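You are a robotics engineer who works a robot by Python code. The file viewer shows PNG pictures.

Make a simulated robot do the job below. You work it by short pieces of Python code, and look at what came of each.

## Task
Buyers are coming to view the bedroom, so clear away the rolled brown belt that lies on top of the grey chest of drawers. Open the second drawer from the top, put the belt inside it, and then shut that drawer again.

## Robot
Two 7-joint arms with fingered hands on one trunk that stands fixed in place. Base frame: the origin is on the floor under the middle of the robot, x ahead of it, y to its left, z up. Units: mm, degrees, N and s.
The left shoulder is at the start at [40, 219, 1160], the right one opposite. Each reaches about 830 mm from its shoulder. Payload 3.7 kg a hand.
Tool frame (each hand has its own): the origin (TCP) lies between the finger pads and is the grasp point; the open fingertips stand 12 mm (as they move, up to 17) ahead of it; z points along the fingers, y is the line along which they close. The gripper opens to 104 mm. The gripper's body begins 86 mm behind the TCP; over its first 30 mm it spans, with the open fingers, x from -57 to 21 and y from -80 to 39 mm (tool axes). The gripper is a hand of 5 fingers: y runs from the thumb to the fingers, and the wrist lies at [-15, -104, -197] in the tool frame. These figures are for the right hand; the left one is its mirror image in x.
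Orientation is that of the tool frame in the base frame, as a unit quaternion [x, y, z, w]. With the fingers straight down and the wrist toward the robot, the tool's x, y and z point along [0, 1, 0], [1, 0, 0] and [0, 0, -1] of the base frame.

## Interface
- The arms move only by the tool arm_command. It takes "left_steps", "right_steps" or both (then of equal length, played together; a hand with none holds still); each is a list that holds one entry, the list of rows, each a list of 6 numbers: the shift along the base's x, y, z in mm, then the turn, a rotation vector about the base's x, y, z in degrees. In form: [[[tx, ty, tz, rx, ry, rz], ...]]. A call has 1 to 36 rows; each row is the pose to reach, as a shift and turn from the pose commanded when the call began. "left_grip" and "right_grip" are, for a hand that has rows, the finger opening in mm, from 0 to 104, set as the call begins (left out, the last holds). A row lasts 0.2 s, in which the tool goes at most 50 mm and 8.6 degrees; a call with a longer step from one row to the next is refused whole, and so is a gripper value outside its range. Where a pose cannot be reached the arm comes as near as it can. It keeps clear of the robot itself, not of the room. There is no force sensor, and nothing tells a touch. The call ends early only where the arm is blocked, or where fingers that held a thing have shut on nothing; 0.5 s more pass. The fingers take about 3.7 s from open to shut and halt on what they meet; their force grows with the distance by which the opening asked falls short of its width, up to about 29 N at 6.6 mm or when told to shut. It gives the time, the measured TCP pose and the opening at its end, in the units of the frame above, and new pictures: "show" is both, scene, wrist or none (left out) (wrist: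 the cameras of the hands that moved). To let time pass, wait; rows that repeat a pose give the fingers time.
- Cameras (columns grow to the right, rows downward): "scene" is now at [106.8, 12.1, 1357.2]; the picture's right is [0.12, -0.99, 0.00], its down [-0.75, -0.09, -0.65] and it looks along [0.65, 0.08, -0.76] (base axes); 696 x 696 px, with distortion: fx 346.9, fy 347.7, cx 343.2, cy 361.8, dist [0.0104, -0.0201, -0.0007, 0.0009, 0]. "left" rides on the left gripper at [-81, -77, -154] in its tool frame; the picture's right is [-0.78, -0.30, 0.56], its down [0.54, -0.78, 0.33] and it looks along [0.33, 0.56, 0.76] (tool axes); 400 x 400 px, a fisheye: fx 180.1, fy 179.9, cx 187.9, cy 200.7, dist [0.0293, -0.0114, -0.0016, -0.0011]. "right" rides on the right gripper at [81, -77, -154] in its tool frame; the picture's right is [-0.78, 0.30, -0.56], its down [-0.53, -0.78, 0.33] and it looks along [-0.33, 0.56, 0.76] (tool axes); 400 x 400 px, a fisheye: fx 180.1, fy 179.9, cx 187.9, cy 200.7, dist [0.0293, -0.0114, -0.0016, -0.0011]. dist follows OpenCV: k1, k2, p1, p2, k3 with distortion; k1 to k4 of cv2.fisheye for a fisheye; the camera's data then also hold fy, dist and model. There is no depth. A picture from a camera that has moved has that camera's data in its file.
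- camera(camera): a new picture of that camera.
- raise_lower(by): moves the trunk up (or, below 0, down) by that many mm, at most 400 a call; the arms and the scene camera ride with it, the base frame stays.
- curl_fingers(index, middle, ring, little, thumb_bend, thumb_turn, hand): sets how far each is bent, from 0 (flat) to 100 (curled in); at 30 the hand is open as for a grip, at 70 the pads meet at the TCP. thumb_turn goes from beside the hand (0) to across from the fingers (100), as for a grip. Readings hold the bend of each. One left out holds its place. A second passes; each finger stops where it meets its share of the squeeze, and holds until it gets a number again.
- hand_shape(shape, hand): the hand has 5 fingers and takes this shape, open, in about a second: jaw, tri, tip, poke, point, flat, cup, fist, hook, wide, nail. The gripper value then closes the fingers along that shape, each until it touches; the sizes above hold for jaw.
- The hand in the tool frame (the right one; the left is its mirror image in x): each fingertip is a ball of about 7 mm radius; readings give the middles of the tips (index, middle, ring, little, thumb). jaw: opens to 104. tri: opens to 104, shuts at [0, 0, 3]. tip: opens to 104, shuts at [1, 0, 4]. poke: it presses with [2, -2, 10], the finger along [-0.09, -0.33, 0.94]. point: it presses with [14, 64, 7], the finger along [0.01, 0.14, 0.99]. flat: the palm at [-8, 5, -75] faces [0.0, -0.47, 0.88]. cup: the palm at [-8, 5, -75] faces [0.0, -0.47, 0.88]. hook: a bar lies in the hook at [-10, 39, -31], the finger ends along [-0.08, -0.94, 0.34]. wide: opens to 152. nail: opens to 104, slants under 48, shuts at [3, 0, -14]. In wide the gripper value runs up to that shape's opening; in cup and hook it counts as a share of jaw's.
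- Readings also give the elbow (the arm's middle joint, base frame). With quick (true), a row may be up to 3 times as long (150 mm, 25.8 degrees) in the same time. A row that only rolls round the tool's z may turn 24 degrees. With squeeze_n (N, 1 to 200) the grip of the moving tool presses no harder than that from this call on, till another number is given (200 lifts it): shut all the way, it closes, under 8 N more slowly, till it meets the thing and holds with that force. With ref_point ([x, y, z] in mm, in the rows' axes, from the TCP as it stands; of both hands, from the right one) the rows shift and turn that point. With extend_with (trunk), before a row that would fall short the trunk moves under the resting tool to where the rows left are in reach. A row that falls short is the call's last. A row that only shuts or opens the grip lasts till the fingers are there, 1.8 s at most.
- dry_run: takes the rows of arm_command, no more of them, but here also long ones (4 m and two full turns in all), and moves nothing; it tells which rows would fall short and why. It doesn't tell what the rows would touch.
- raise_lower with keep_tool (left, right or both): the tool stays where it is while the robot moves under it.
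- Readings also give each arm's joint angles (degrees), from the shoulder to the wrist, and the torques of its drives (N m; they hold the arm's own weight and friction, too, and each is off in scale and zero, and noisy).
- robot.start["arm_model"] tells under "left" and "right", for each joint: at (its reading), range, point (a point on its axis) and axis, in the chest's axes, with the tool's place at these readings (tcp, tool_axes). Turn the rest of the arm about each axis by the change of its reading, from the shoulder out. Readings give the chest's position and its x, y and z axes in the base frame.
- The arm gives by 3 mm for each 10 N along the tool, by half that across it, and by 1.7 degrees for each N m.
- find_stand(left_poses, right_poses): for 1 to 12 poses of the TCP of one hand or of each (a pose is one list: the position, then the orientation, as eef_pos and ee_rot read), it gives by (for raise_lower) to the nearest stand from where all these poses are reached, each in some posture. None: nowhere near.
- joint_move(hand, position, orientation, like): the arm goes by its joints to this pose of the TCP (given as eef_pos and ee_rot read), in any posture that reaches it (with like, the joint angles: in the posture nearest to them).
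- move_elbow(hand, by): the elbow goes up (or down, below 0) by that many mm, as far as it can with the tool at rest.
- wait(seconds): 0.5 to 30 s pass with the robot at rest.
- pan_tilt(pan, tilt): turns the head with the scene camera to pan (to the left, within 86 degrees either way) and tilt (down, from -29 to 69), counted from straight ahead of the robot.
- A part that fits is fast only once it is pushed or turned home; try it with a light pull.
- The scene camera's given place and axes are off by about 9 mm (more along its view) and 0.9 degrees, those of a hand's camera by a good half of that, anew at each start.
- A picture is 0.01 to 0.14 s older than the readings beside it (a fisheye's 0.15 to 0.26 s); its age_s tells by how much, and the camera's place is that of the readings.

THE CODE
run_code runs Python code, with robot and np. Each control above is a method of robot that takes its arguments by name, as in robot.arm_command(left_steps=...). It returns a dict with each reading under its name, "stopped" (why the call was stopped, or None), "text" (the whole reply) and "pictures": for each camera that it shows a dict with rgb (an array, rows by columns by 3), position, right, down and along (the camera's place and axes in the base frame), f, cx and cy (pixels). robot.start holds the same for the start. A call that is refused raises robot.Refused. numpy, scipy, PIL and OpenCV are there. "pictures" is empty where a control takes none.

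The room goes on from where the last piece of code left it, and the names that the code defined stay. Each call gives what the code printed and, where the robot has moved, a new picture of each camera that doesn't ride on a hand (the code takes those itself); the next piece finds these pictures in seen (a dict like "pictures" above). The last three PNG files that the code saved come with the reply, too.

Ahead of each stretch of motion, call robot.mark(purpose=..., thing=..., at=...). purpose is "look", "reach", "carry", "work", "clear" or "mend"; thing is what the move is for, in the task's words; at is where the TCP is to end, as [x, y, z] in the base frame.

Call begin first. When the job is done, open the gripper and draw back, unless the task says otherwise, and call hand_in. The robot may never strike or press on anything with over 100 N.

Request:
begin()

```text
The code runs in /workdir/runs/start0.
time: 0.0
left_eef_pos: [428.5, 394.3, 1198.4]
left_ee_rot: [0.706, 0.708, 0.0, 0.001]
left_opening: 103.4
left_shape: jaw
left_bend: [30.0, 30.0, 30.0, 30.0, 30.0, 97.0]
left_fingertips: [[-6.6, 58.6, 2.9], [11.7, 58.0, 4.6], [27.6, 60.4, 0.5], [43.0, 57.6, -19.1], [-0.7, -59.3, 2.3]]
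left_joint angles: [-5.1, 112.7, 32.8, 102.3, 104.2, -75.6, 24.5]
left_joint torques: [3.82, 12.91, 5.45, -3.61, -0.35, 0.87, 0.09]
left_elbow: [70.8, 509.8, 1289.7]
right_eef_pos: [416.0, -94.4, 1298.7]
right_ee_rot: [0.707, 0.707, 0.0, 0.0]
right_opening: 104.0
right_shape: jaw
right_bend: [30.0, 30.0, 30.0, 30.0, 30.0, 97.0]
right_fingertips: [[6.0, 58.5, 2.7], [-10.5, 58.8, 4.7], [-28.0, 58.7, 0.2], [-42.5, 57.1, -18.8], [-0.3, -59.2, 1.9]]
right_joint angles: [139.4, 30.9, -87.4, 94.4, -78.6, 97.9, -115.4]
right_joint torques: [10.12, -1.39, 3.95, -3.37, -0.72, -0.27, 0.12]
right_elbow: [221.4, -365.7, 1376.1]
trunk travel left (down, up): [-397.0, 75.0]
chest position: [1.8, 2.1, 1159.1]
chest axes: [[1.0, 0.0, -0.0011], [0.0, 1.0, -0.0013], [0.0011, 0.0013, 1.0]]
head pan, tilt: [6.9, 49.4]
at 0 s; pictures: scene
```

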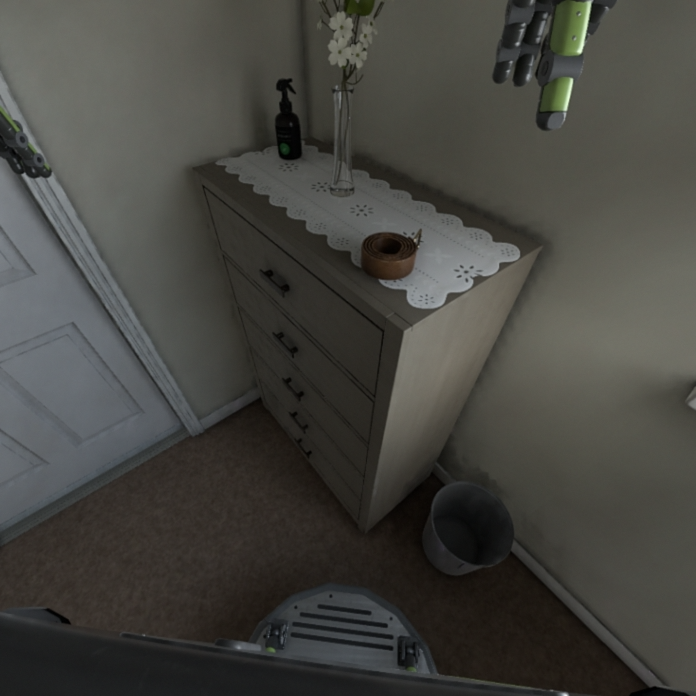

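```python
import json
from PIL import Image
s=robot.start
for k,v in s.items():
    if k not in('pictures','text'): print(k,v)
for k,p in s['pictures'].items():
    print(k,{a:b for a,b in p.items() if a!='rgb'})
pl=robot.camera(camera='left');pr=robot.camera(camera='right')
print(pl.keys())
for r in(pl,pr):
  for k,p in r['pictures'].items():
    print(k,{a:b for a,b in p.items() if a!='rgb'})
    Image.fromarray(p['rgb']).resize((1000,1000),Image.LANCZOS).save(k+'0.png')
im=s['pictures']['scene']['rgb']
Image.fromarray(im).crop((170,120,570,560)).resize((1200,1320),Image.LANCZOS).save('s0.png')
```

```text
stopped None
time 0.0
left_eef_pos [428.5, 394.3, 1198.4]
left_ee_rot [0.706, 0.708, 0.0, 0.001]
left_opening 103.4
left_shape jaw
left_bend [30.0, 30.0, 30.0, 30.0, 30.0, 97.0]
left_fingertips [[-6.6, 58.6, 2.9], [11.7, 58.0, 4.6], [27.6, 60.4, 0.5], [43.0, 57.6, -19.1], [-0.7, -59.3, 2.3]]
left_joint angles [-5.1, 112.7, 32.8, 102.3, 104.2, -75.6, 24.5]
left_joint torques [3.82, 12.91, 5.45, -3.61, -0.35, 0.87, 0.09]
left_elbow [70.8, 509.8, 1289.7]
right_eef_pos [416.0, -94.4, 1298.7]
right_ee_rot [0.707, 0.707, 0.0, 0.0]
right_opening 104.0
right_shape jaw
right_bend [30.0, 30.0, 30.0, 30.0, 30.0, 97.0]
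right_fingertips [[6.0, 58.5, 2.7], [-10.5, 58.8, 4.7], [-28.0, 58.7, 0.2], [-42.5, 57.1, -18.8], [-0.3, -59.2, 1.9]]
right_joint angles [139.4, 30.9, -87.4, 94.4, -78.6, 97.9, -115.4]
right_joint torques [10.12, -1.39, 3.95, -3.37, -0.72, -0.27, 0.12]
right_elbow [221.4, -365.7, 1376.1]
trunk travel left (down, up) [-397.0, 75.0]
chest position [1.8, 2.1, 1159.1]
chest axes [[1.0, 0.0, -0.0011], [0.0, 1.0, -0.0013], [0.0011, 0.0013, 1.0]]
head pan, tilt [6.9, 49.4]
arm_model {'left': {'at': [-5.08, 112.66, 32.8, 102.29, 104.21, -75.59, 24.49], 'range': [[-66.0, 170.0], [-23.0, 147.0], [-147.0, 147.0], [2.0, 144.0], [-164.0, 164.0], [-115.0, 115.0], [-172.0, 172.0]], 'point': [[38.7, 149.2, 0.8], [38.7, 217.7, 0.9], [41.9, 305.5, 37.5], [67.0, 506.1, 131.5], [151.4, 485.6, 172.0], [321.4, 405.8, 238.2], [354.6, 405.9, 194.3]], 'axis': [[0.0, -1.0, -0.0013], [0.9962, 0.0001, -0.0875], [-0.0337, -0.9223, -0.385], [0.4718, 0.3249, -0.8197], [-0.8537, 0.4008, -0.3325], [-0.3296, -0.9102, -0.2509], [-0.603, -0.0015, 0.7977]], 'slides': [False, False, False, False, False, False, False], 'tcp': [426.2, 391.2, 41.1], 'tool_axes': [[-0.0011, 1.0, 0.0011], [1.0, 0.0011, 0.0015], [0.0015, 0.0011, -1.0]]}, 'right': {'at': [139.44, 30.86, -87.45, 94.39, -78.63, 97.93, -115.35], 'range': [[-66.0, 170.0], [-23.0, 147.0], [-147.0, 147.0], [2.0, 144.0], [-164.0, 164.0], [-115.0, 115.0], [-172.0, 172.0]], 'point': [[38.7, -152.1, 0.4], [38.7, -220.6, 0.4], [91.8, -269.5, 62.4], [221.5, -366.4, 215.6], [257.0, -291.6, 263.8], [307.9, -113.6, 337.1], [341.1, -113.5, 293.3]], 'axis': [[0.0, -1.0, -0.0013], [0.7604, 0.0008, -0.6494], [0.5575, -0.5138, 0.6521], [-0.7745, -0.039, 0.6314], [0.2554, 0.8939, 0.3685], [-0.7201, 0.4302, -0.5445], [0.6038, 0.0017, -0.7972]], 'slides': [False, False,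 False, False, False, False, False], 'tcp': [412.8, -98.2, 140.2], 'tool_axes': [[0.0007, 1.0, 0.0027], [1.0, -0.0007, 0.0024], [0.0024, 0.0027, -1.0]]}}
scene {'position': array([ 106.8,   12.1, 1357.2]), 'right': array([ 0.1204, -0.9927,  0.0011]), 'down': array([-0.7541, -0.0922, -0.6503]), 'along': array([ 0.6457,  0.0774, -0.7597]), 'f': 346.9, 'cx': 343.2, 'cy': 361.8, 'fy': 347.7, 'dist': array([ 0.0104, -0.0201, -0.0007,  0.0009,  0.    ]), 'model': 'radial', 'age_s': 0.022}
right {'position': array([ 337.4,  -13.7, 1451.7]), 'right': array([ 0.2958, -0.7757,  0.5575]), 'down': array([-0.7772, -0.5347, -0.3316]), 'along': array([ 0.5553, -0.3353, -0.7611]), 'f': 180.1, 'cx': 187.9, 'cy': 200.7, 'fy': 179.9, 'dist': array([ 0.0293, -0.0114, -0.0016, -0.0011]), 'model': 'fisheye', 'age_s': 0.171}
left {'position': array([ 352.4,  312.2, 1351.9]), 'right': array([-0.2954, -0.778 , -0.5545]), 'down': array([-0.778 ,  0.5327, -0.3332]), 'along': array([ 0.5546,  0.3329, -0.7626]), 'f': 180.1, 'cx': 187.9, 'cy': 200.7, 'fy': 179.9, 'dist': array([ 0.0293, -0.0114, -0.0016, -0.0011]), 'model': 'fisheye', 'age_s': 0.159}
dict_keys(['stopped', 'text', 'taken', 'pictures'])
left {'position': array([ 352.4,  312.2, 1351.9]), 'right': array([-0.2954, -0.778 , -0.5545]), 'down': array([-0.778 ,  0.5327, -0.3332]), 'along': array([ 0.5546,  0.3329, -0.7626]), 'f': 180.1, 'cx': 187.9, 'cy': 200.7, 'fy': 179.9, 'dist': array([ 0.0293, -0.0114, -0.0016, -0.0011]), 'model': 'fisheye', 'age_s': 0.159}
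right {'position': array([ 337.4,  -13.7, 1451.7]), 'right': array([ 0.2958, -0.7757,  0.5575]), 'down': array([-0.7772, -0.5347, -0.3316]), 'along': array([ 0.5553, -0.3353, -0.7611]), 'f': 180.1, 'cx': 187.9, 'cy': 200.7, 'fy': 179.9, 'dist': array([ 0.0293, -0.0114, -0.0016, -0.0011]), 'model': 'fisheye', 'age_s': 0.171}
at 0 s; pictures: left0.png, right0.png, s0.png
```

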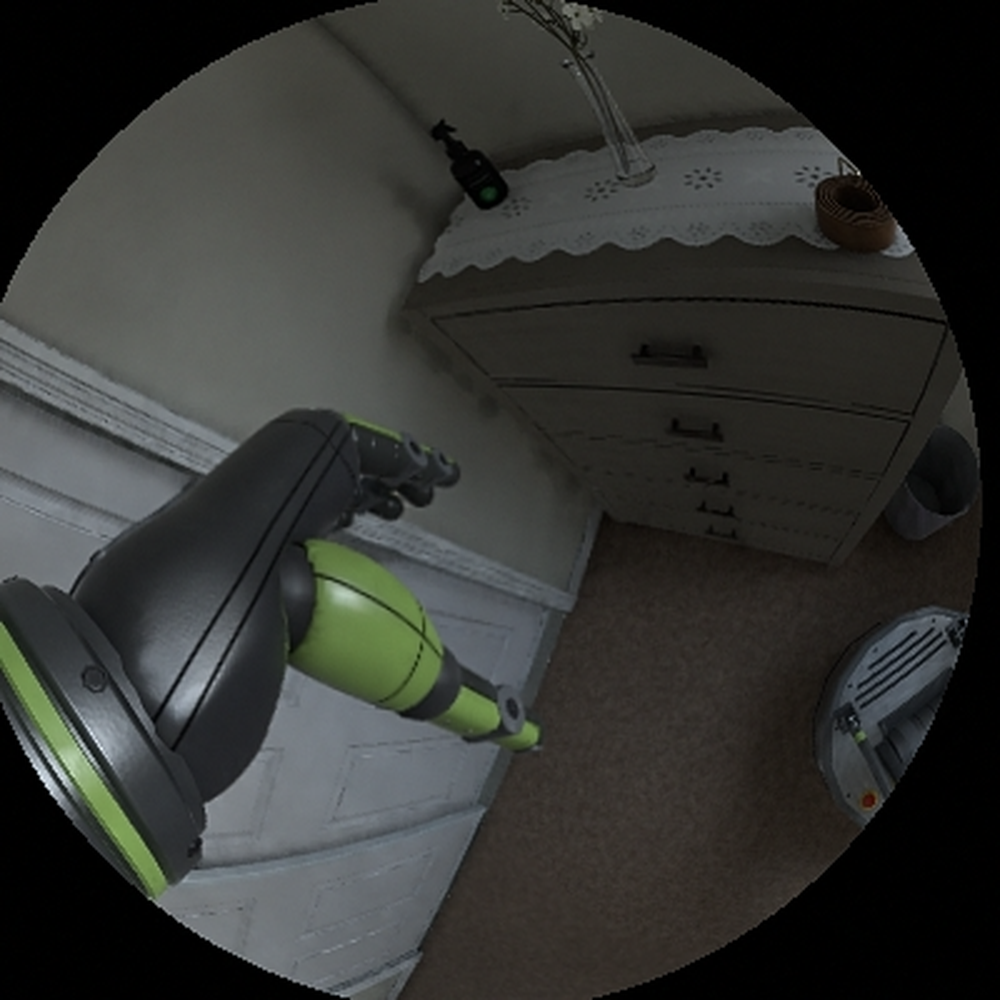

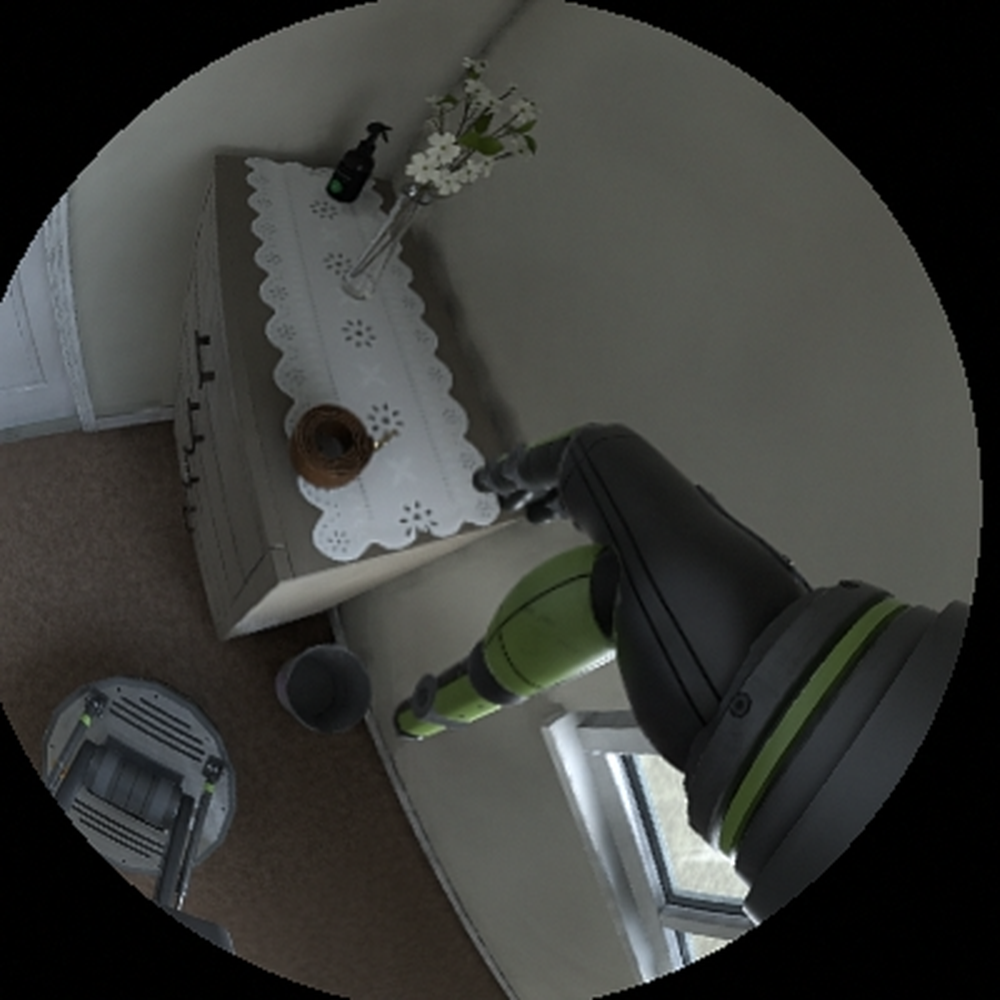

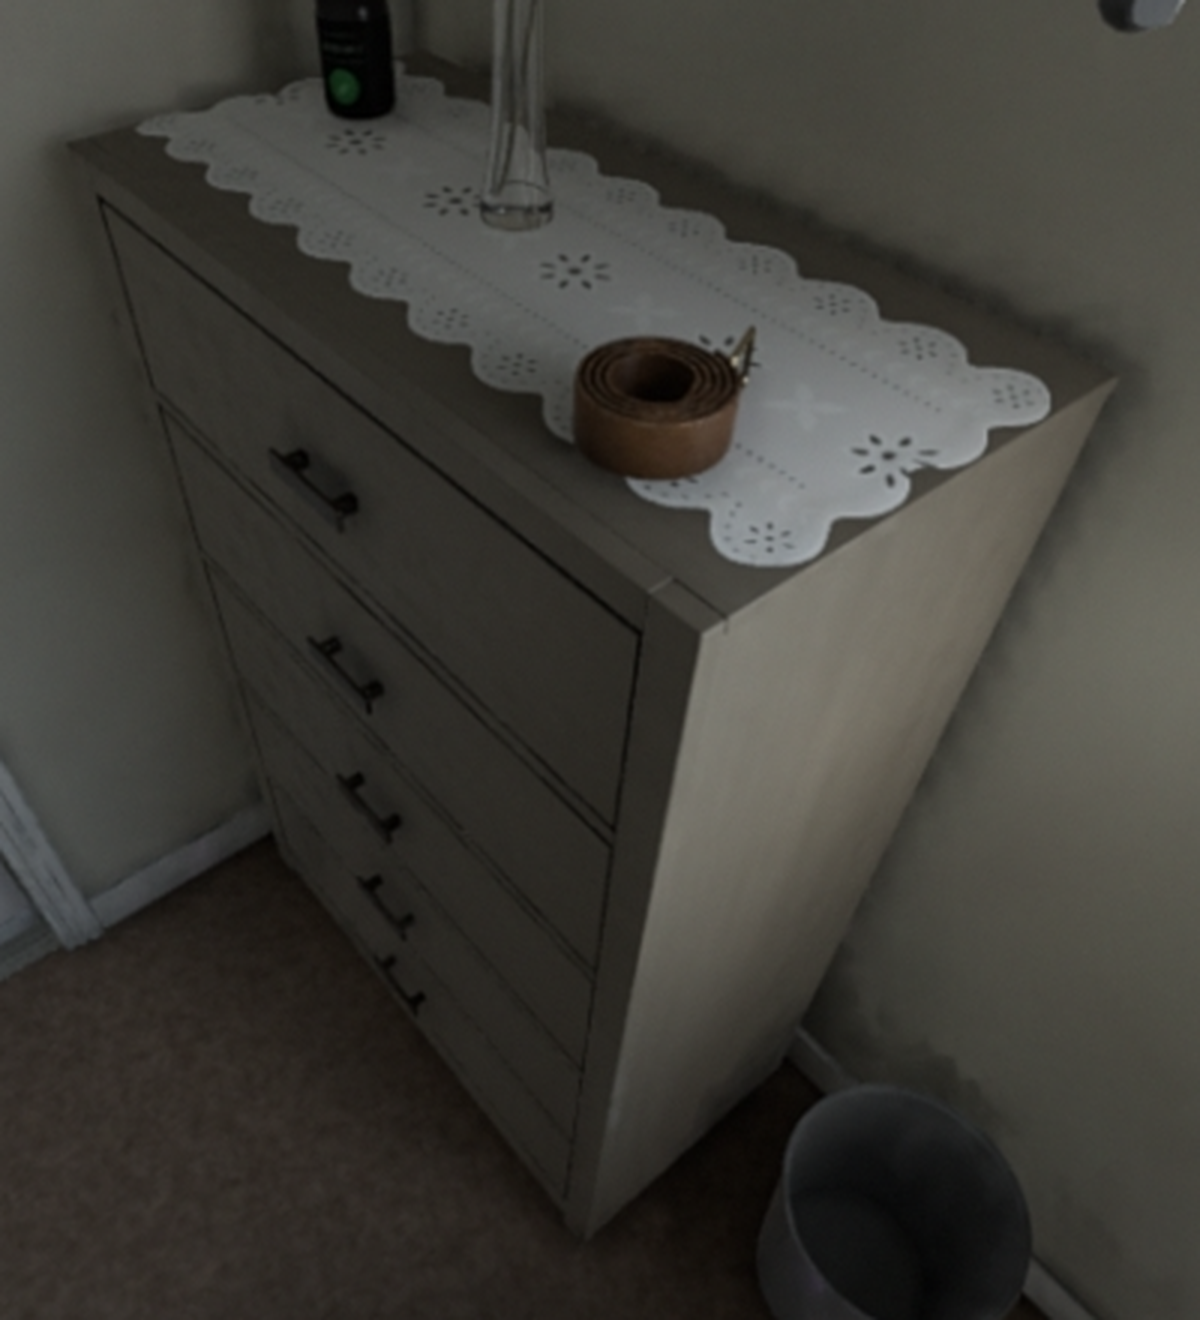

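```python
import cv2
from PIL import ImageDraw
from scipy.spatial.transform import Rotation as Rot
from scipy.optimize import least_squares
np.set_printoptions(precision=2,suppress=True)
def KD(p): return np.array([[p['f'],0,p['cx']],[0,p['fy'],p['cy']],[0,0,1.]]),np.array(p['dist'],float)
def Rc(p): return np.array([p['right'],p['down'],p['along']]).T
def ray(p,uv):
    K,D=KD(p);a=np.array(uv,float).reshape(1,1,2)
    n=(cv2.fisheye.undistortPoints(a,K,D) if p['model']=='fisheye' else cv2.undistortPoints(a,K,D)).ravel()
    d=Rc(p)@np.array([n[0],n[1],1]);return np.array(p['position'],float),d/np.linalg.norm(d)
def proj(p,X):
    X=np.atleast_2d(np.array(X,float));c=(X-p['position'])@Rc(p);K,D=KD(p)
    if p['model']=='fisheye':
        r=np.hypot(c[:,0],c[:,1]);th=np.arctan2(r,c[:,2]);td=th*(1+D[0]*th**2+D[1]*th**4+D[2]*th**6+D[3]*th**8)
        return np.c_[K[0,0]*td*c[:,0]/r+K[0,2],K[1,1]*td*c[:,1]/r+K[1,2]]
    return cv2.projectPoints(c,np.zeros(3),np.zeros(3),K,D)[0].reshape(-1,2)
def tri(*obs):
    A=np.zeros((3,3));b=np.zeros(3)
    for p,uv in obs:
        o,d=ray(p,uv);M=np.eye(3)-np.outer(d,d);A+=M;b+=M@o
    X=np.linalg.solve(A,b);return X,[np.round(proj(p,X)[0]-uv,1) for p,uv in obs]
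def onz(p,uv,z):
    o,d=ray(p,uv);return o+d*(z-o[2])/d[2]
def crop(p,box,name,sc=8,gam=0.6,pts=None,grid=10):
    im=(255*(p['rgb']/255.)**gam).astype(np.uint8)
    I=Image.fromarray(im).crop(box).resize(((box[2]-box[0])*sc,(box[3]-box[1])*sc),Image.BICUBIC);d=ImageDraw.Draw(I)
    for u in range(-(-box[0]//grid)*grid,box[2],grid):
        x=(u-box[0]+.5)*sc;d.line([x,0,x,8],fill='yellow');d.text((x+2,8),str(u),fill='yellow')
    for v in range(-(-box[1]//grid)*grid,box[3],grid):
        y=(v-box[1]+.5)*sc;d.line([0,y,8,y],fill='yellow');d.text((10,y-4),str(v),fill='yellow')
    if pts is not None:
        for u,v in proj(p,pts):
            x=(u-box[0]+.5)*sc;y=(v-box[1]+.5)*sc;d.ellipse([x-2,y-2,x+2,y+2],fill='red')
    I.save(name)
S0=s['pictures']['scene'];L0=pl['pictures']['left'];R0=pr['pictures']['right']
crop(S0,(240,220,440,380),'a.png',sc=6)
crop(L0,(230,50,400,200),'b.png',sc=7)
crop(R0,(60,120,220,270),'c.png',sc=7)
```

```text
at 0 s; pictures: a.png, b.png, c.png
```

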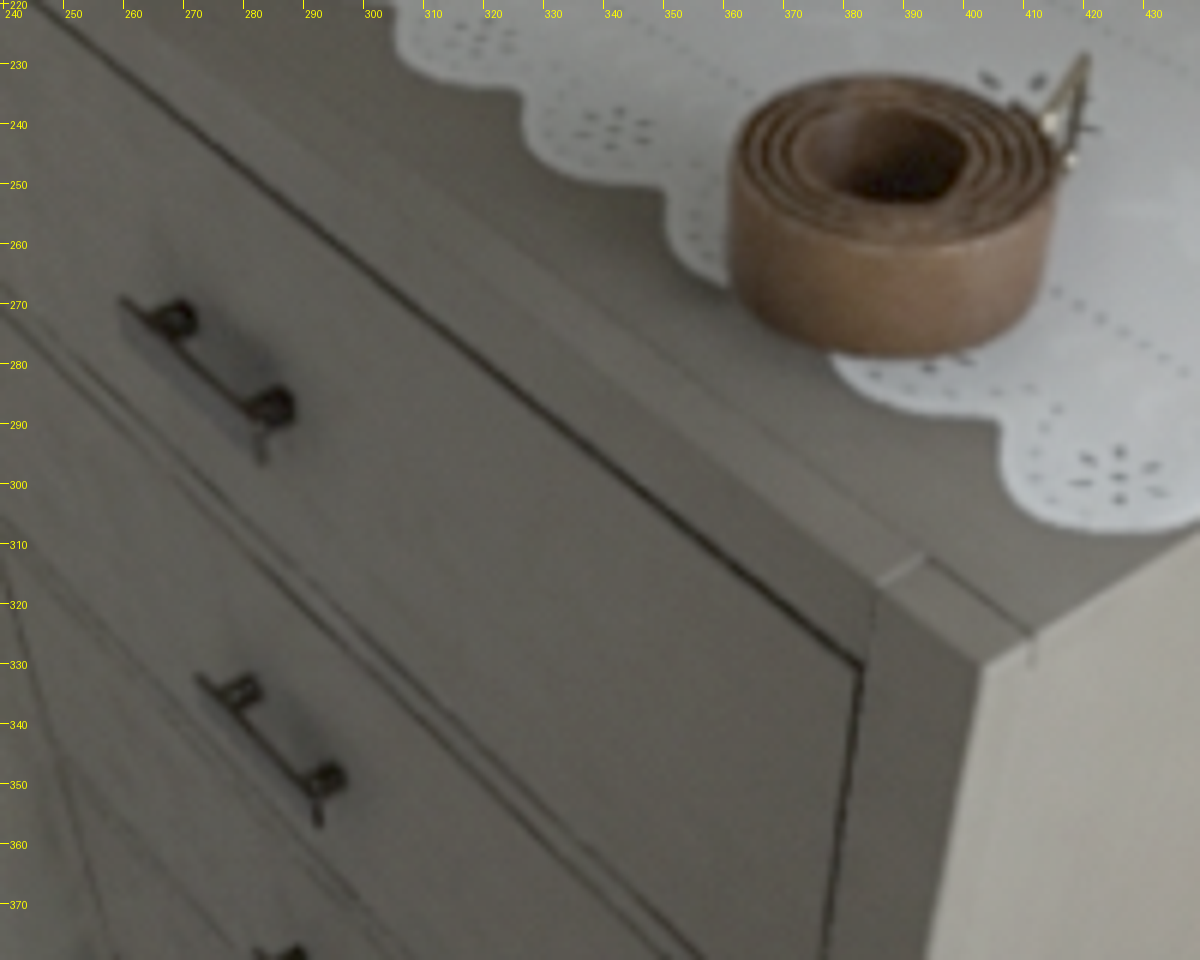

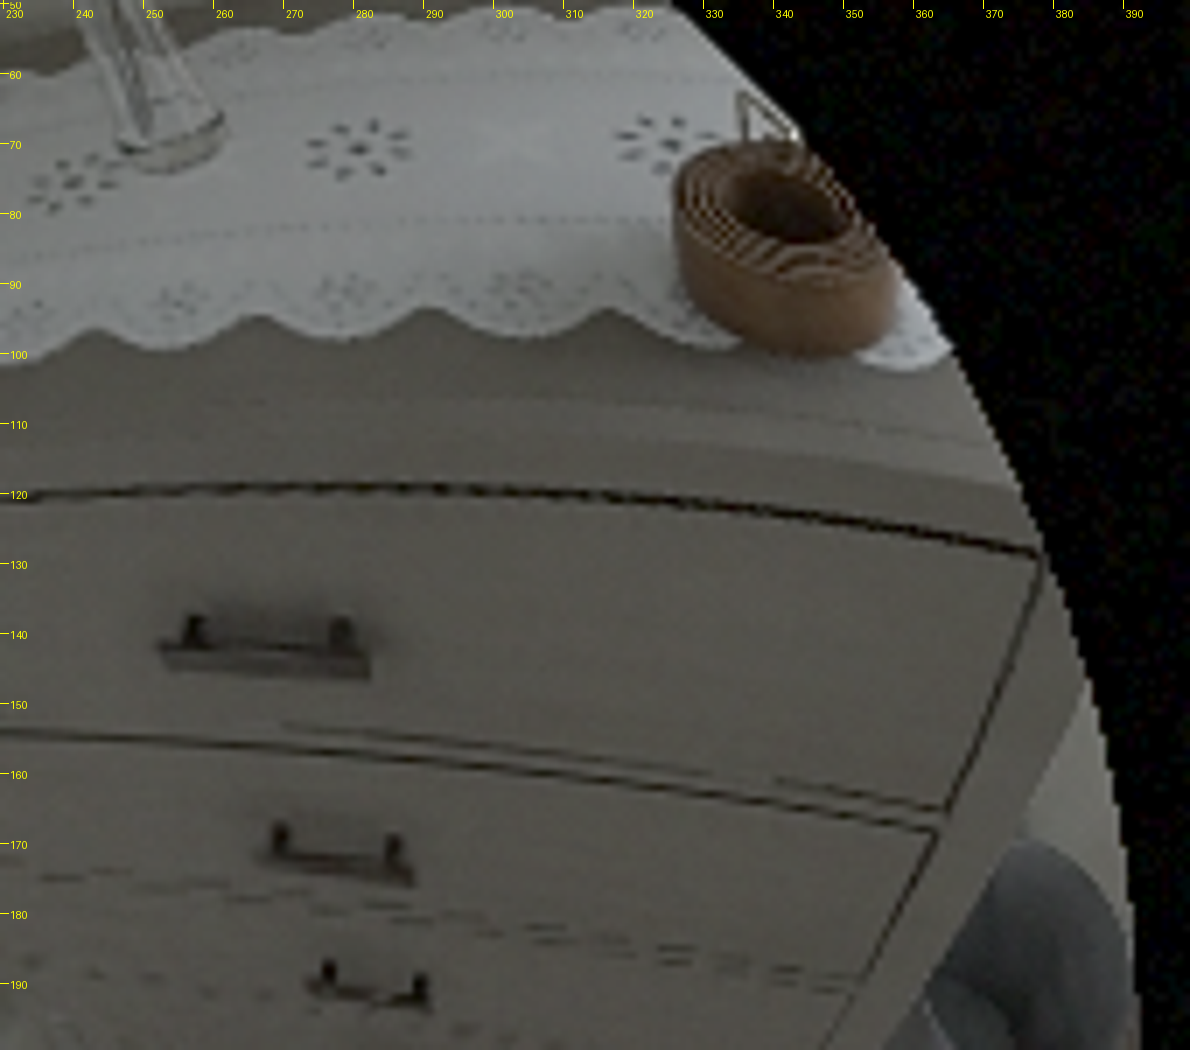

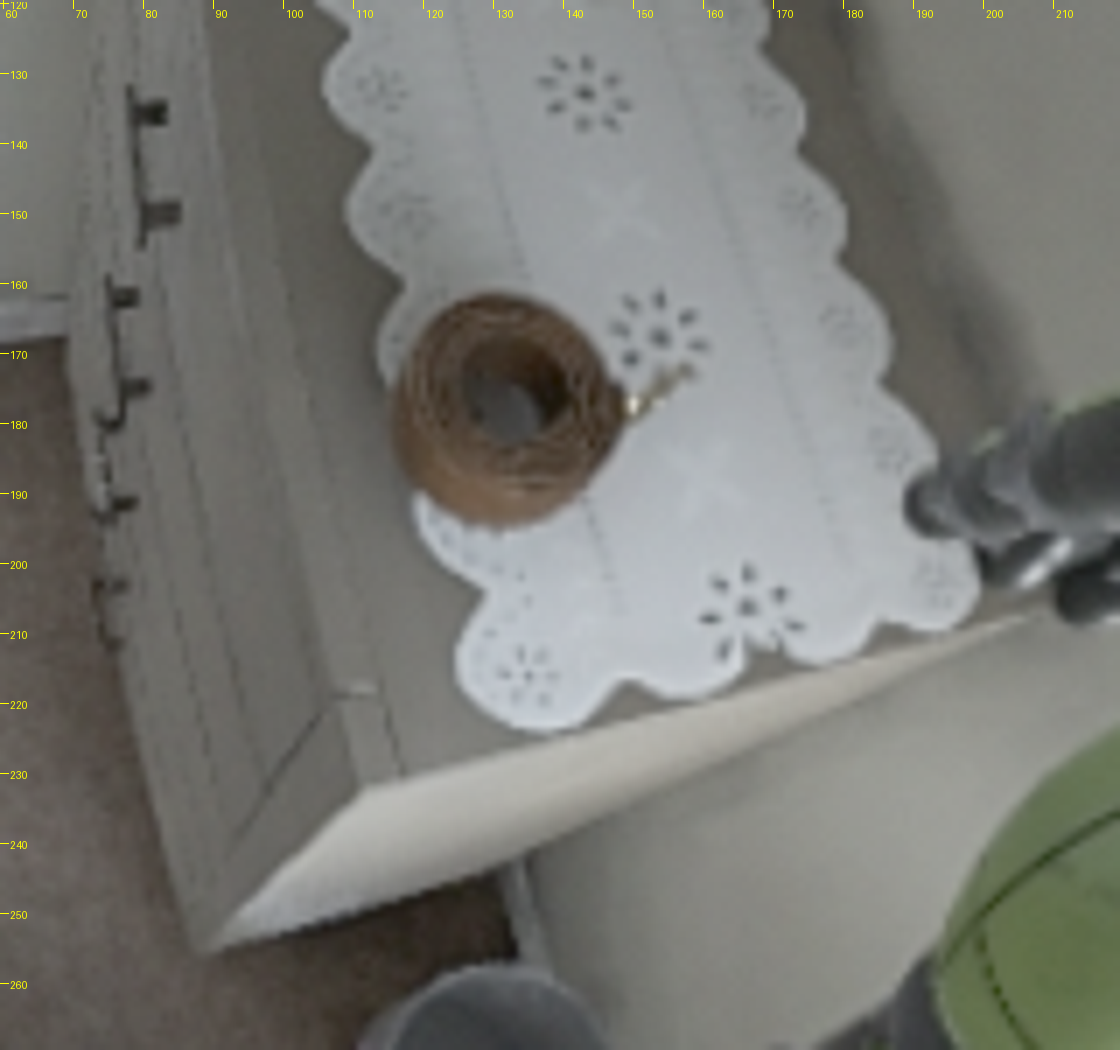

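```python
crop(S0,(180,130,400,290),'a.png',sc=6)
crop(L0,(150,40,350,240),'b.png',sc=6)
crop(R0,(60,40,200,160),'c.png',sc=8)
```

```text
at 0 s; pictures: a.png, b.png, c.png
```

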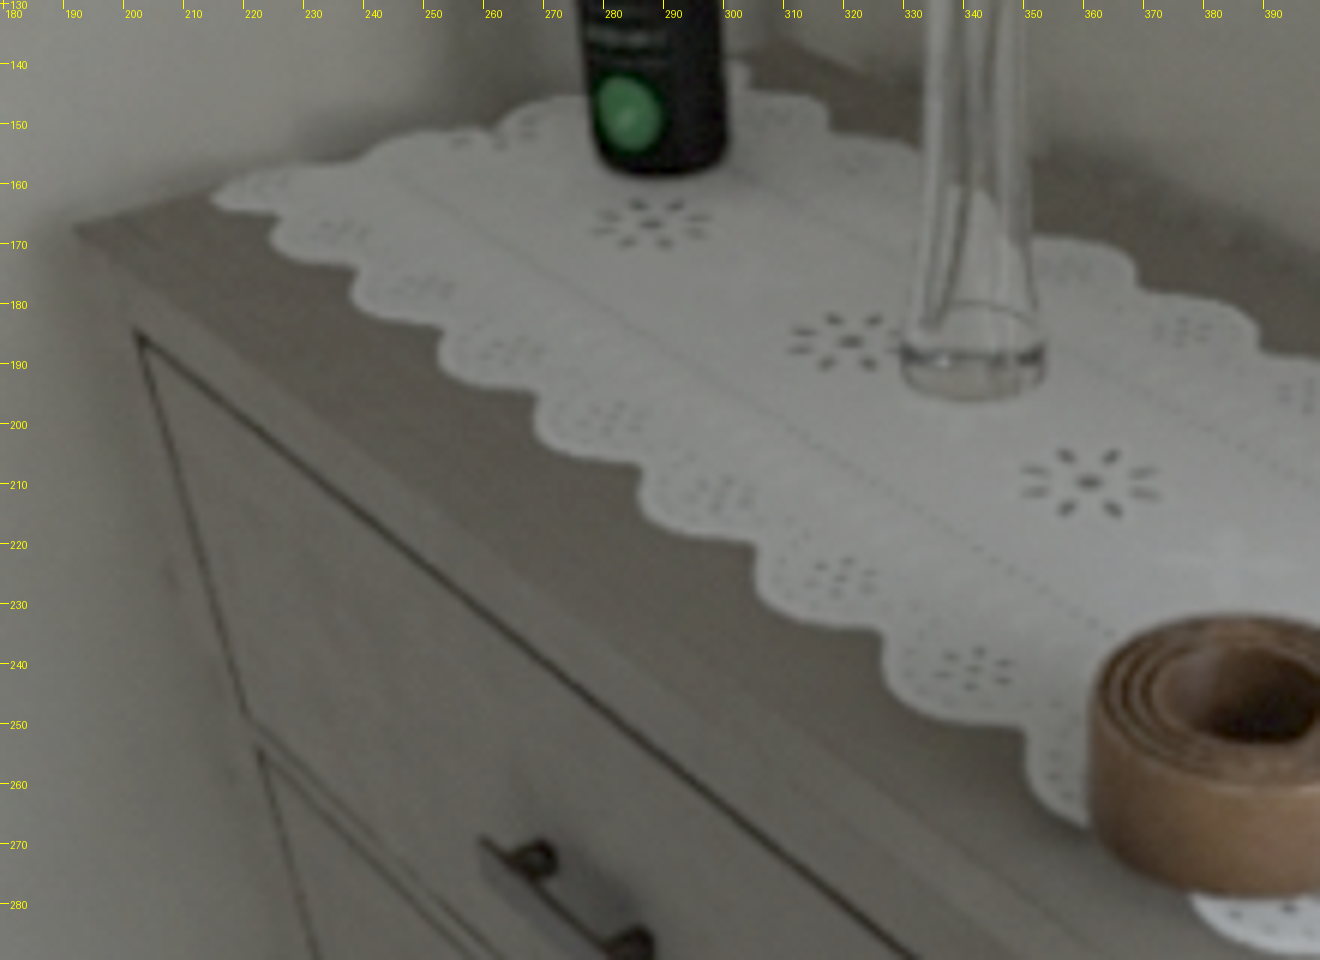

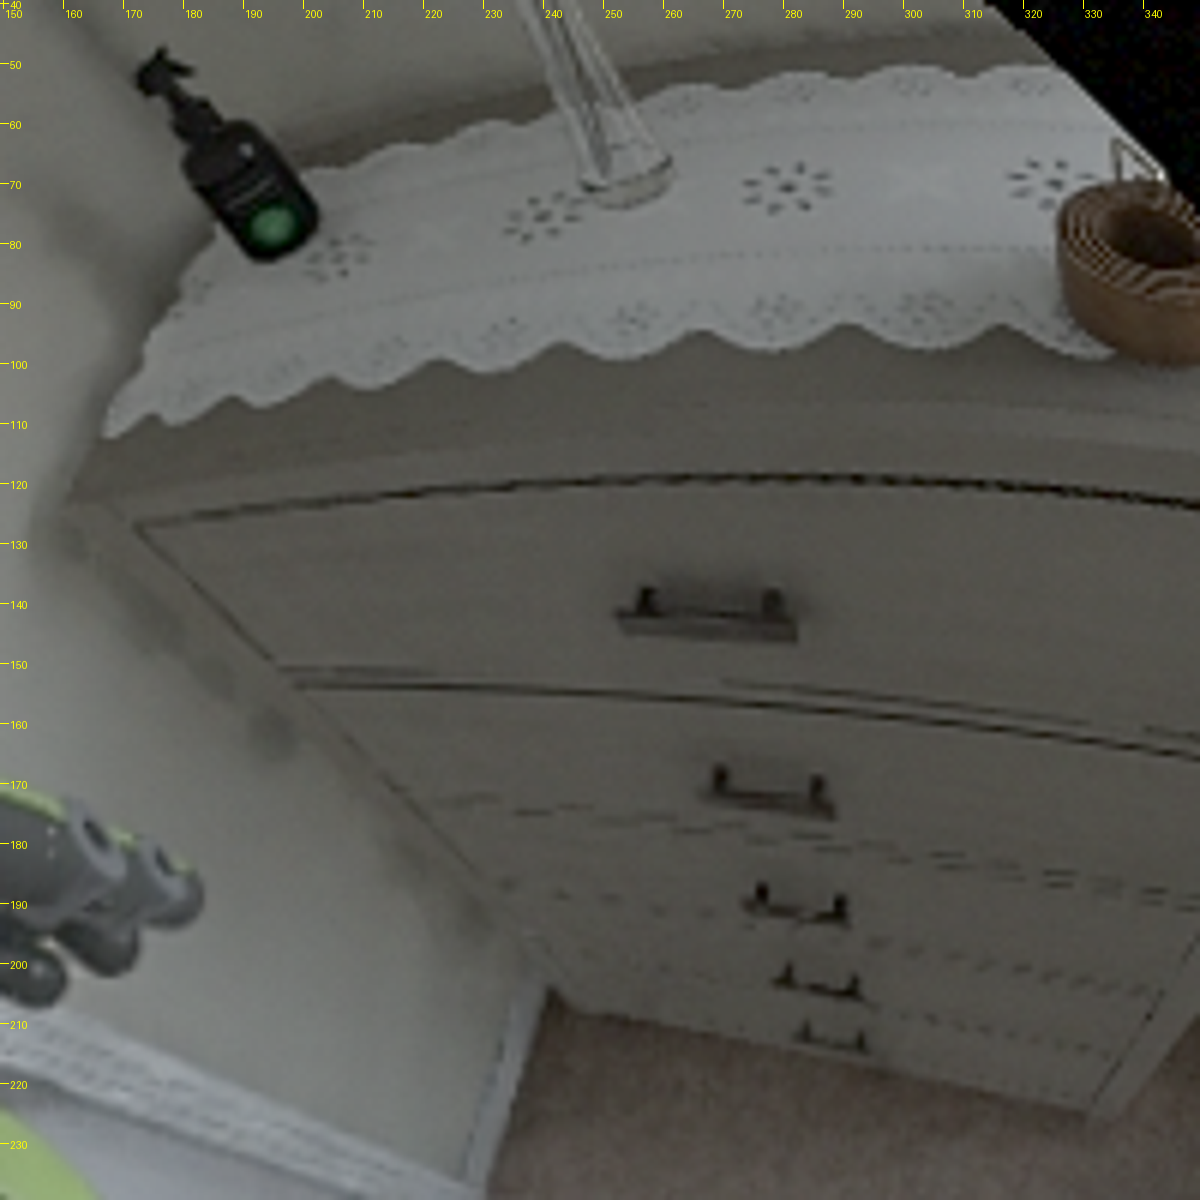

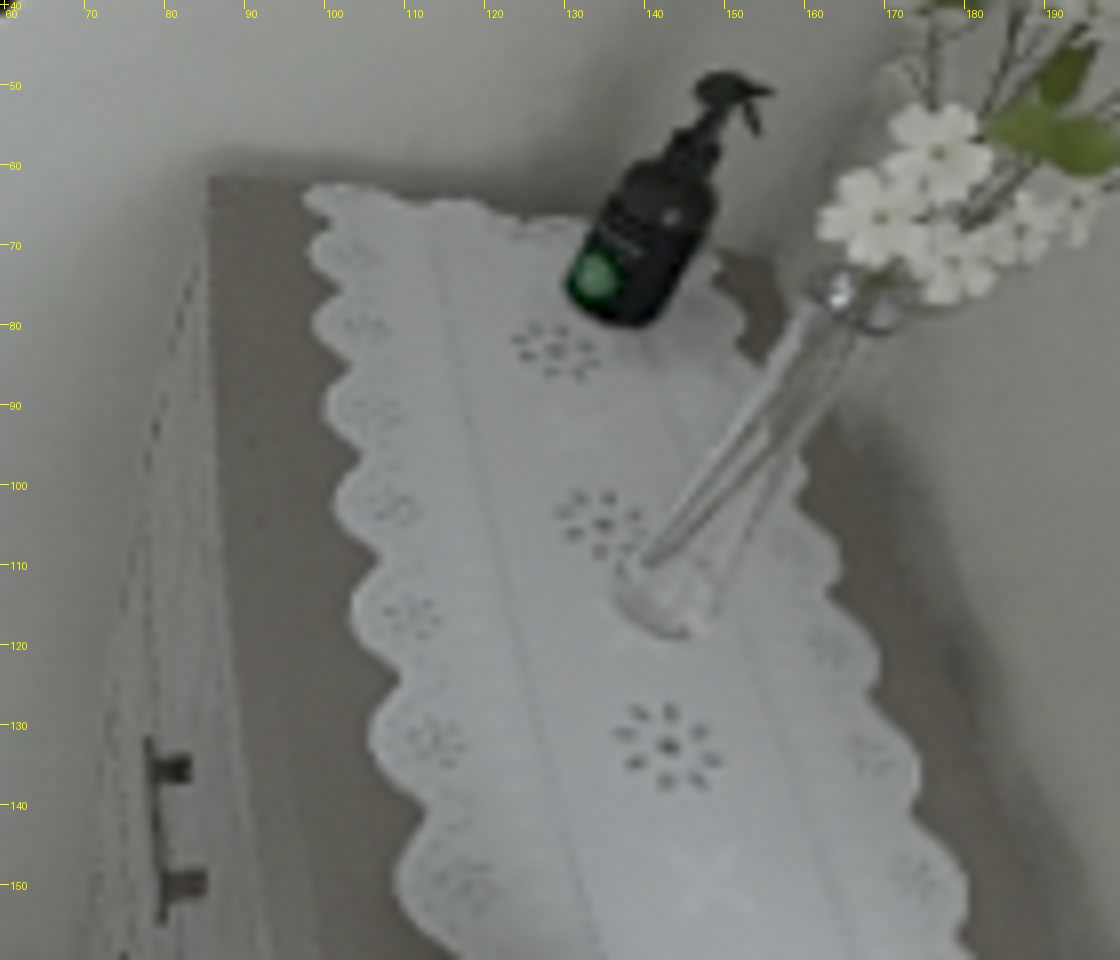

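```python
obs={
'A':dict(S=(287.8,166.6),L=(205.3,82.2),R=(129,83.2)),
'B':dict(S=(321.3,186.3),L=(239.9,75.4),R=(135,105)),
'C':dict(S=(361,209.7),L=(280.8,70.7),R=(143.1,132.8)),
'D':dict(L=(325.4,70),R=(153.7,167.5)),
'E':dict(S=(465.5,271.5),R=(166.3,206.2)),
'F':dict(S=(426,298.9),R=(135,216)),
'green':dict(S=(284.2,148.3),L=(194.7,77.2),R=(133.8,74.2)),
'tn':dict(S=(403.3,330.3),R=(111.7,232.3)),
'tf':dict(S=(191.5,167.5),R=(85.5,61.5)),
'd1n':dict(S=(383,330.3),L=(378.3,128.7)),
'd1f':dict(S=(202.2,184.8),L=(171.8,127)),
'd2f':dict(S=(222.5,254.2),L=(198.3,153.6)),
'd2n':dict(S=(373.2,401.8),L=(363.3,168.3)),
'h1f':dict(S=(268.7,272.5),L=(257.2,139.5),R=(81,135.6)),
'h1n':dict(S=(285.2,287),L=(278.3,139.7),R=(82.8,150)),
'h2f':dict(S=(279.8,334.8),L=(269.4,168.8),R=(77.3,161.8)),
'h2n':dict(S=(294,349.2),L=(285.7,170.7),R=(79,174.8)),
'fl':dict(S=(365.2,532.8),R=(88.8,255.5)),
'buck':dict(S=(420.3,228.7),L=(335.3,62.8),R=(157.5,172)),
}
C0=dict(S=S0,L=L0,R=R0)
for k,o in obs.items(): print(k,*tri(*[(C0[c],uv) for c,uv in o.items()]))
def tips(r,h): return np.array(r[h+'_eef_pos'])+Rot.from_quat(r[h+'_ee_rot']).apply(r[h+'_fingertips'])
crop(S0,(470,0,620,150),'a.png',sc=6,pts=tips(s,'right'))
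crop(S0,(0,90,100,200),'b.png',sc=8,pts=tips(s,'left'))
crop(L0,(110,150,250,320),'c.png',sc=6,pts=tips(s,'left'))
```

```text
A [ 943.16  226.12 1042.86] [array([ 6.5, -0.2]), array([1.2, 1.6]), array([-2.2, -3. ])]
B [ 849.95  134.57 1043.09] [array([ 6.5, -0.4]), array([1.1, 1.6]), array([-2.3, -3. ])]
C [ 757.64   44.08 1043.7 ] [array([ 6.6, -0.8]), array([1. , 1.6]), array([-2.5, -3. ])]
D [ 673.45  -56.17 1038.35] [array([1.2, 1.2]), array([ 0.7, -1.4])]
E [ 579.13 -129.86 1042.65] [array([ 6.6, -0.3]), array([-3. , -1.9])]
F [ 508.78  -67.84 1039.33] [array([6.7, 0.2]), array([-3.1, -2. ])]
green [ 983.55  240.69 1065.47] [array([6.6, 0.5]), array([1.1, 1.3]), array([-2.2, -3.1])]
tn [ 444.37  -36.98 1035.42] [array([7.3, 0.5]), array([-3.4, -2.2])]
tf [ 937.93  459.   1025.35] [array([6.9, 3.2]), array([-2.2, -2.4])]
d1n [ 463.43   -4.06 1020.82] [array([ 2.2, -3.5]), array([0.2, 2.7])]
d1f [ 856.46  411.57 1034.88] [array([ 1. , -2.9]), array([0.6, 1.8])]
d2f [866.43 415.89 856.67] [array([ 1.4, -2.3]), array([0.2, 1.7])]
d2n [461.26  -2.98 847.6 ] [array([ 2.2, -3. ]), array([0. , 2.3])]
h1f [689.33 223.2  934.33] [array([ 6.5, -0.3]), array([0.7, 2. ]), array([-2.1, -2.5])]
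h1n [645.09 178.47 936.46] [array([ 6.6, -0.8]), array([0.6, 2.1]), array([-2.2, -2.4])]
h2f [688.7  223.74 756.78] [array([ 5.9, -0.8]), array([0.4, 1.7]), array([-1.9, -1.8])]
h2n [644.43 179.74 758.02] [array([ 5.7, -0.7]), array([0.4, 1.7]), array([-1.8, -1.9])]
fl [451.07 -38.85  42.42] [array([3.9, 0.5]), array([-1.6, -0.9])]
buck [ 635.17  -57.17 1078.5 ] [array([ 6.8, -1.1]), array([1.3, 1.8]), array([-2.4, -3.4])]
at 0 s; pictures: a.png, b.png, c.png
```

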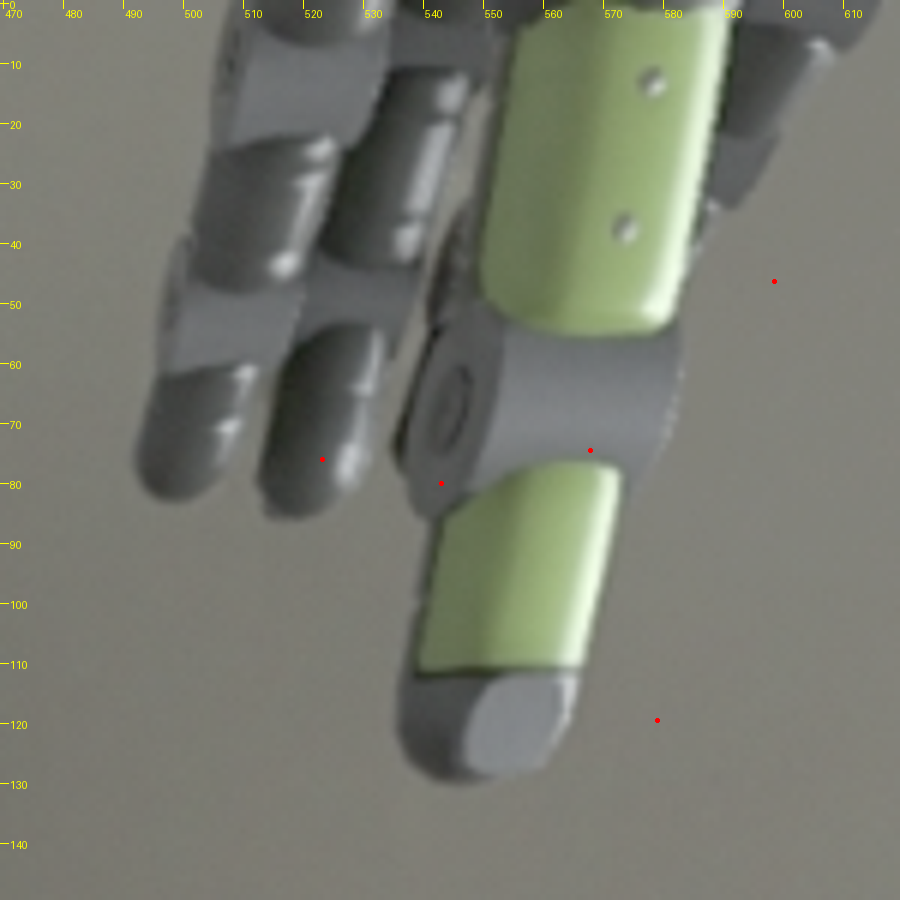

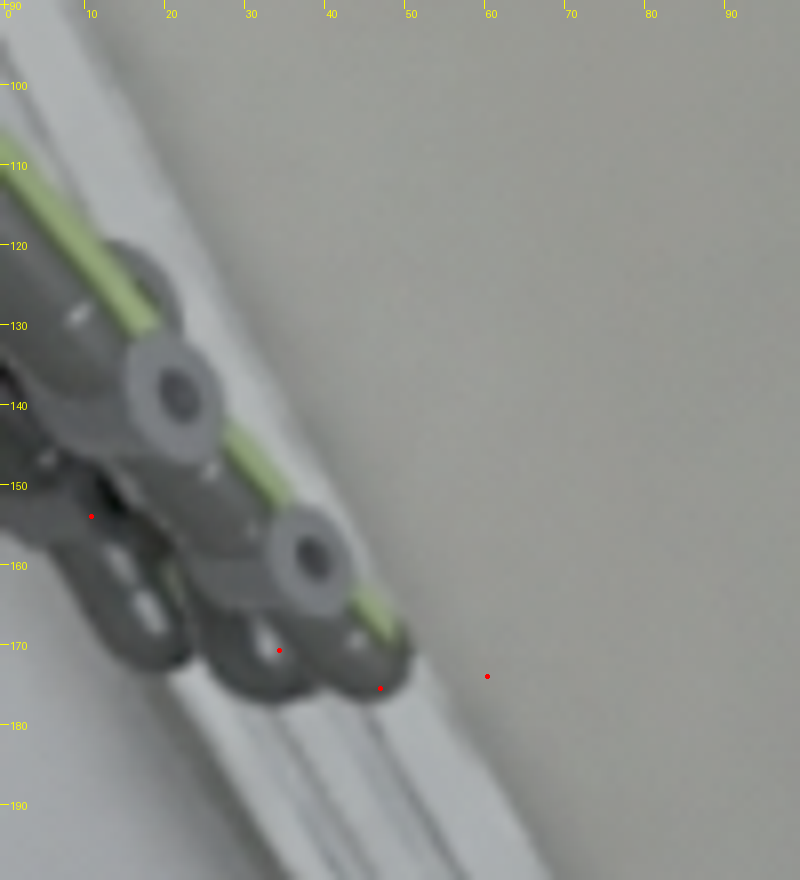

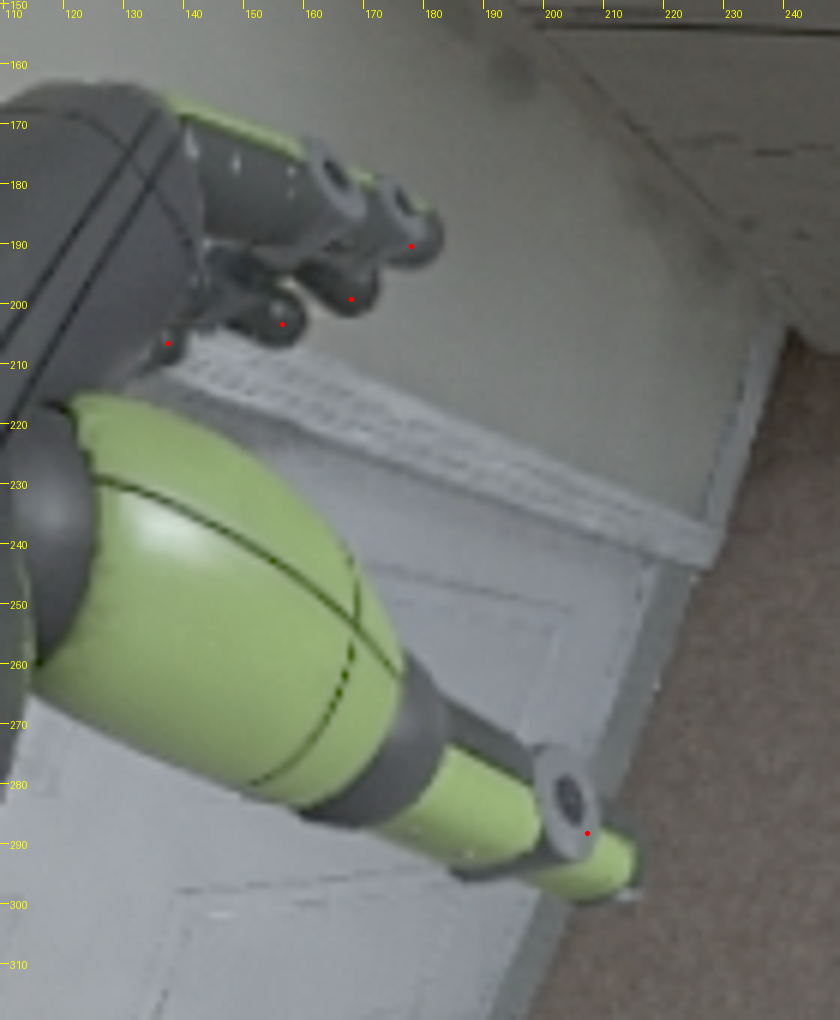

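```python
def corr(p,x):
    q=dict(p);R=Rc(p);U,_,Vt=np.linalg.svd(R);R=U@Vt
    q['position']=np.array(p['position'])+R@x[:3];R2=R@Rot.from_rotvec(np.radians(x[3:6])).as_matrix()
    q['right'],q['down'],q['along']=R2.T;return q
views={'S':(S0,'scene'),'L':(L0,'left'),'R':(R0,'right')}
tr,tl=tips(s,'right'),tips(s,'left')
known=[('S',tr[0],(499.8,75),1.5),('S',tr[1],(520,78.3),1.5),('S',tr[4],(549,118),2.5),('S',tl[0],(44.5,170.5),1.5),('S',tl[1],(32,171),1.5),('S',tl[2],(18.5,167.5),1.5),
('L',tl[0],(178,189),1.2),('L',tl[1],(167.5,197.3),1.2),('L',tl[2],(155.5,202.5),1.2),('R',tr[0],(193.5,191.5),1.2)]
ci={'scene':0,'left':6,'right':12}
def BA(extra=None,verbose=True):
    names=list(obs)
    X0=np.array([tri(*[(views[c][0],uv) for c,uv in obs[k].items()])[0] for k in names])
    def f(x):
        cams={v:corr(p,x[ci[c]:ci[c]+6]) for v,(p,c) in views.items()}
        yaw=np.radians(x[18]);u=np.array([np.cos(yaw),np.sin(yaw),0]);n=np.array([-u[1],u[0],0])
        P=dict(zip(names,x[19:].reshape(-1,3)));r=[]
        for k in names:
            for c,uv in obs[k].items(): r+=list((proj(cams[c],P[k])[0]-uv)/0.5)
        for c,X,uv,sg in known: r+=list((proj(cams[c],X)[0]-uv)/sg)
        r+=list(x[0:3]/[7,7,10])+list(x[3:6]/.7)
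        for o in(6,12): r+=list(x[o:o+3]/3.5)+list(x[o+3:o+6]/.4)
        for k in 'BCDEF': r.append((P[k][2]-P['A'][2])/.5)
        for k in('tn','tf'): r.append((P[k][2]+1-P['A'][2])/1)
        for k in('tf','d1n','d1f','d2n','d2f','fl'): r.append((P[k]-P['tn'])@n/1.5)
        for k in('h1n','h2f','h2n'): r.append((P[k]-P['h1f'])@n/1)
        for a,b in(('d1n','d1f'),('d2n','d2f'),('h1n','h1f'),('h2n','h2f')): r.append((P[a]-P[b])[2]/.5)
        for a,b in(('d1n','d2n'),('d1f','d2f'),('h1n','h2n'),('h1f','h2f'),('tn','fl')): r.append((P[a]-P[b])@u/.5)
        r.append(P['fl'][2]/3)
        if extra: r+=extra(P,u,n)
        return np.array(r)
    res=least_squares(f,np.r_[np.zeros(18),45,X0.ravel()],loss='soft_l1')
    x=res.x;P=dict(zip(names,x[19:].reshape(-1,3)))
    sd=np.sqrt(np.diag(np.linalg.inv(res.jac.T@res.jac)))
    yaw=np.radians(x[18]);u=np.array([np.cos(yaw),np.sin(yaw),0]);n=np.array([-u[1],u[0],0])
    if verbose:
        print(res.cost,x[:18].reshape(3,6),x[18],sd[18])
        for i,k in enumerate(names): print(k,P[k],'u,n',np.round([(P[k]-P['tn'])@u,(P[k]-P['tn'])@n],1),'sd',sd[19+3*i:22+3*i])
    return x,P,u,n
xc,P,U,N=BA()
def fix(p,c): return corr(p,xc[ci[c]:ci[c]+6])
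```

```text
15.408422101104748 [[13.13  2.4  -3.63 -0.32  0.59  0.22]
 [-0.15  0.58  6.25 -0.38  0.04  0.24]
 [ 5.05 -2.47 -5.15  0.25 -0.05 -0.2 ]] 45.43777178870644 0.29927660932027406
A [ 971.39  225.73 1026.36] u,n [ 560.7 -179.8] sd [6.09 2.34 2.06]
B [ 875.12  130.51 1026.35] u,n [ 425.3 -178. ] sd [4.98 1.82 2.1 ]
C [ 779.76   36.16 1026.39] u,n [ 291.2 -176.2] sd [4.13 1.51 2.09]
D [ 684.59  -58.17 1026.4 ] u,n [ 157.2 -174.6] sd [3.54 1.86 2.12]
E [ 595.46 -146.71 1026.34] u,n [  31.5 -173.2] sd [3.13 1.52 2.1 ]
F [ 518.97  -80.62 1026.38] u,n [ 25.  -72.4] sd [2.64 1.09 2.1 ]
green [1014.18  241.06 1050.05] u,n [ 601.6 -199.5] sd [7.83 2.66 2.95]
tn [ 449.89  -47.63 1025.4 ] u,n [0. 0.] sd [2.3  1.01 2.13]
tf [ 941.34  451.53 1025.21] u,n [700.5   0.1] sd [6.55 3.69 2.25]
d1n [474.64 -21.72 998.01] u,n [35.8  0.5] sd [2.58 1.   2.51]
d1f [914.5  423.77 997.98] u,n [661.9  -0.3] sd [6.14 3.13 2.52]
d2f [914.31 424.   811.2 ] u,n [661.9   0. ] sd [6.17 3.22 3.79]
d2n [473.88 -21.06 811.19] u,n [35.8  1.5] sd [2.77 1.22 3.8 ]
h1f [704.43 222.59 916.7 ] u,n [371.1   8.2] sd [3.89 1.62 2.89]
h1n [659.88 176.72 916.76] u,n [307.2   7.8] sd [3.53 1.38 2.89]
h2f [704.25 222.85 730.23] u,n [371.2   8.6] sd [3.94 1.69 3.95]
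h2n [659.37 177.28 730.23] u,n [307.2   8.6] sd [3.6  1.47 3.94]
fl [451.88 -49.63   0.56] u,n [-0.  -2.8] sd [2.98 2.48 3.06]
buck [ 651.9   -69.83 1063.1 ] u,n [ 125.9 -159.5] sd [3.73 1.35 2.44]
at 0 s; pictures: none, as the robot has not moved
```

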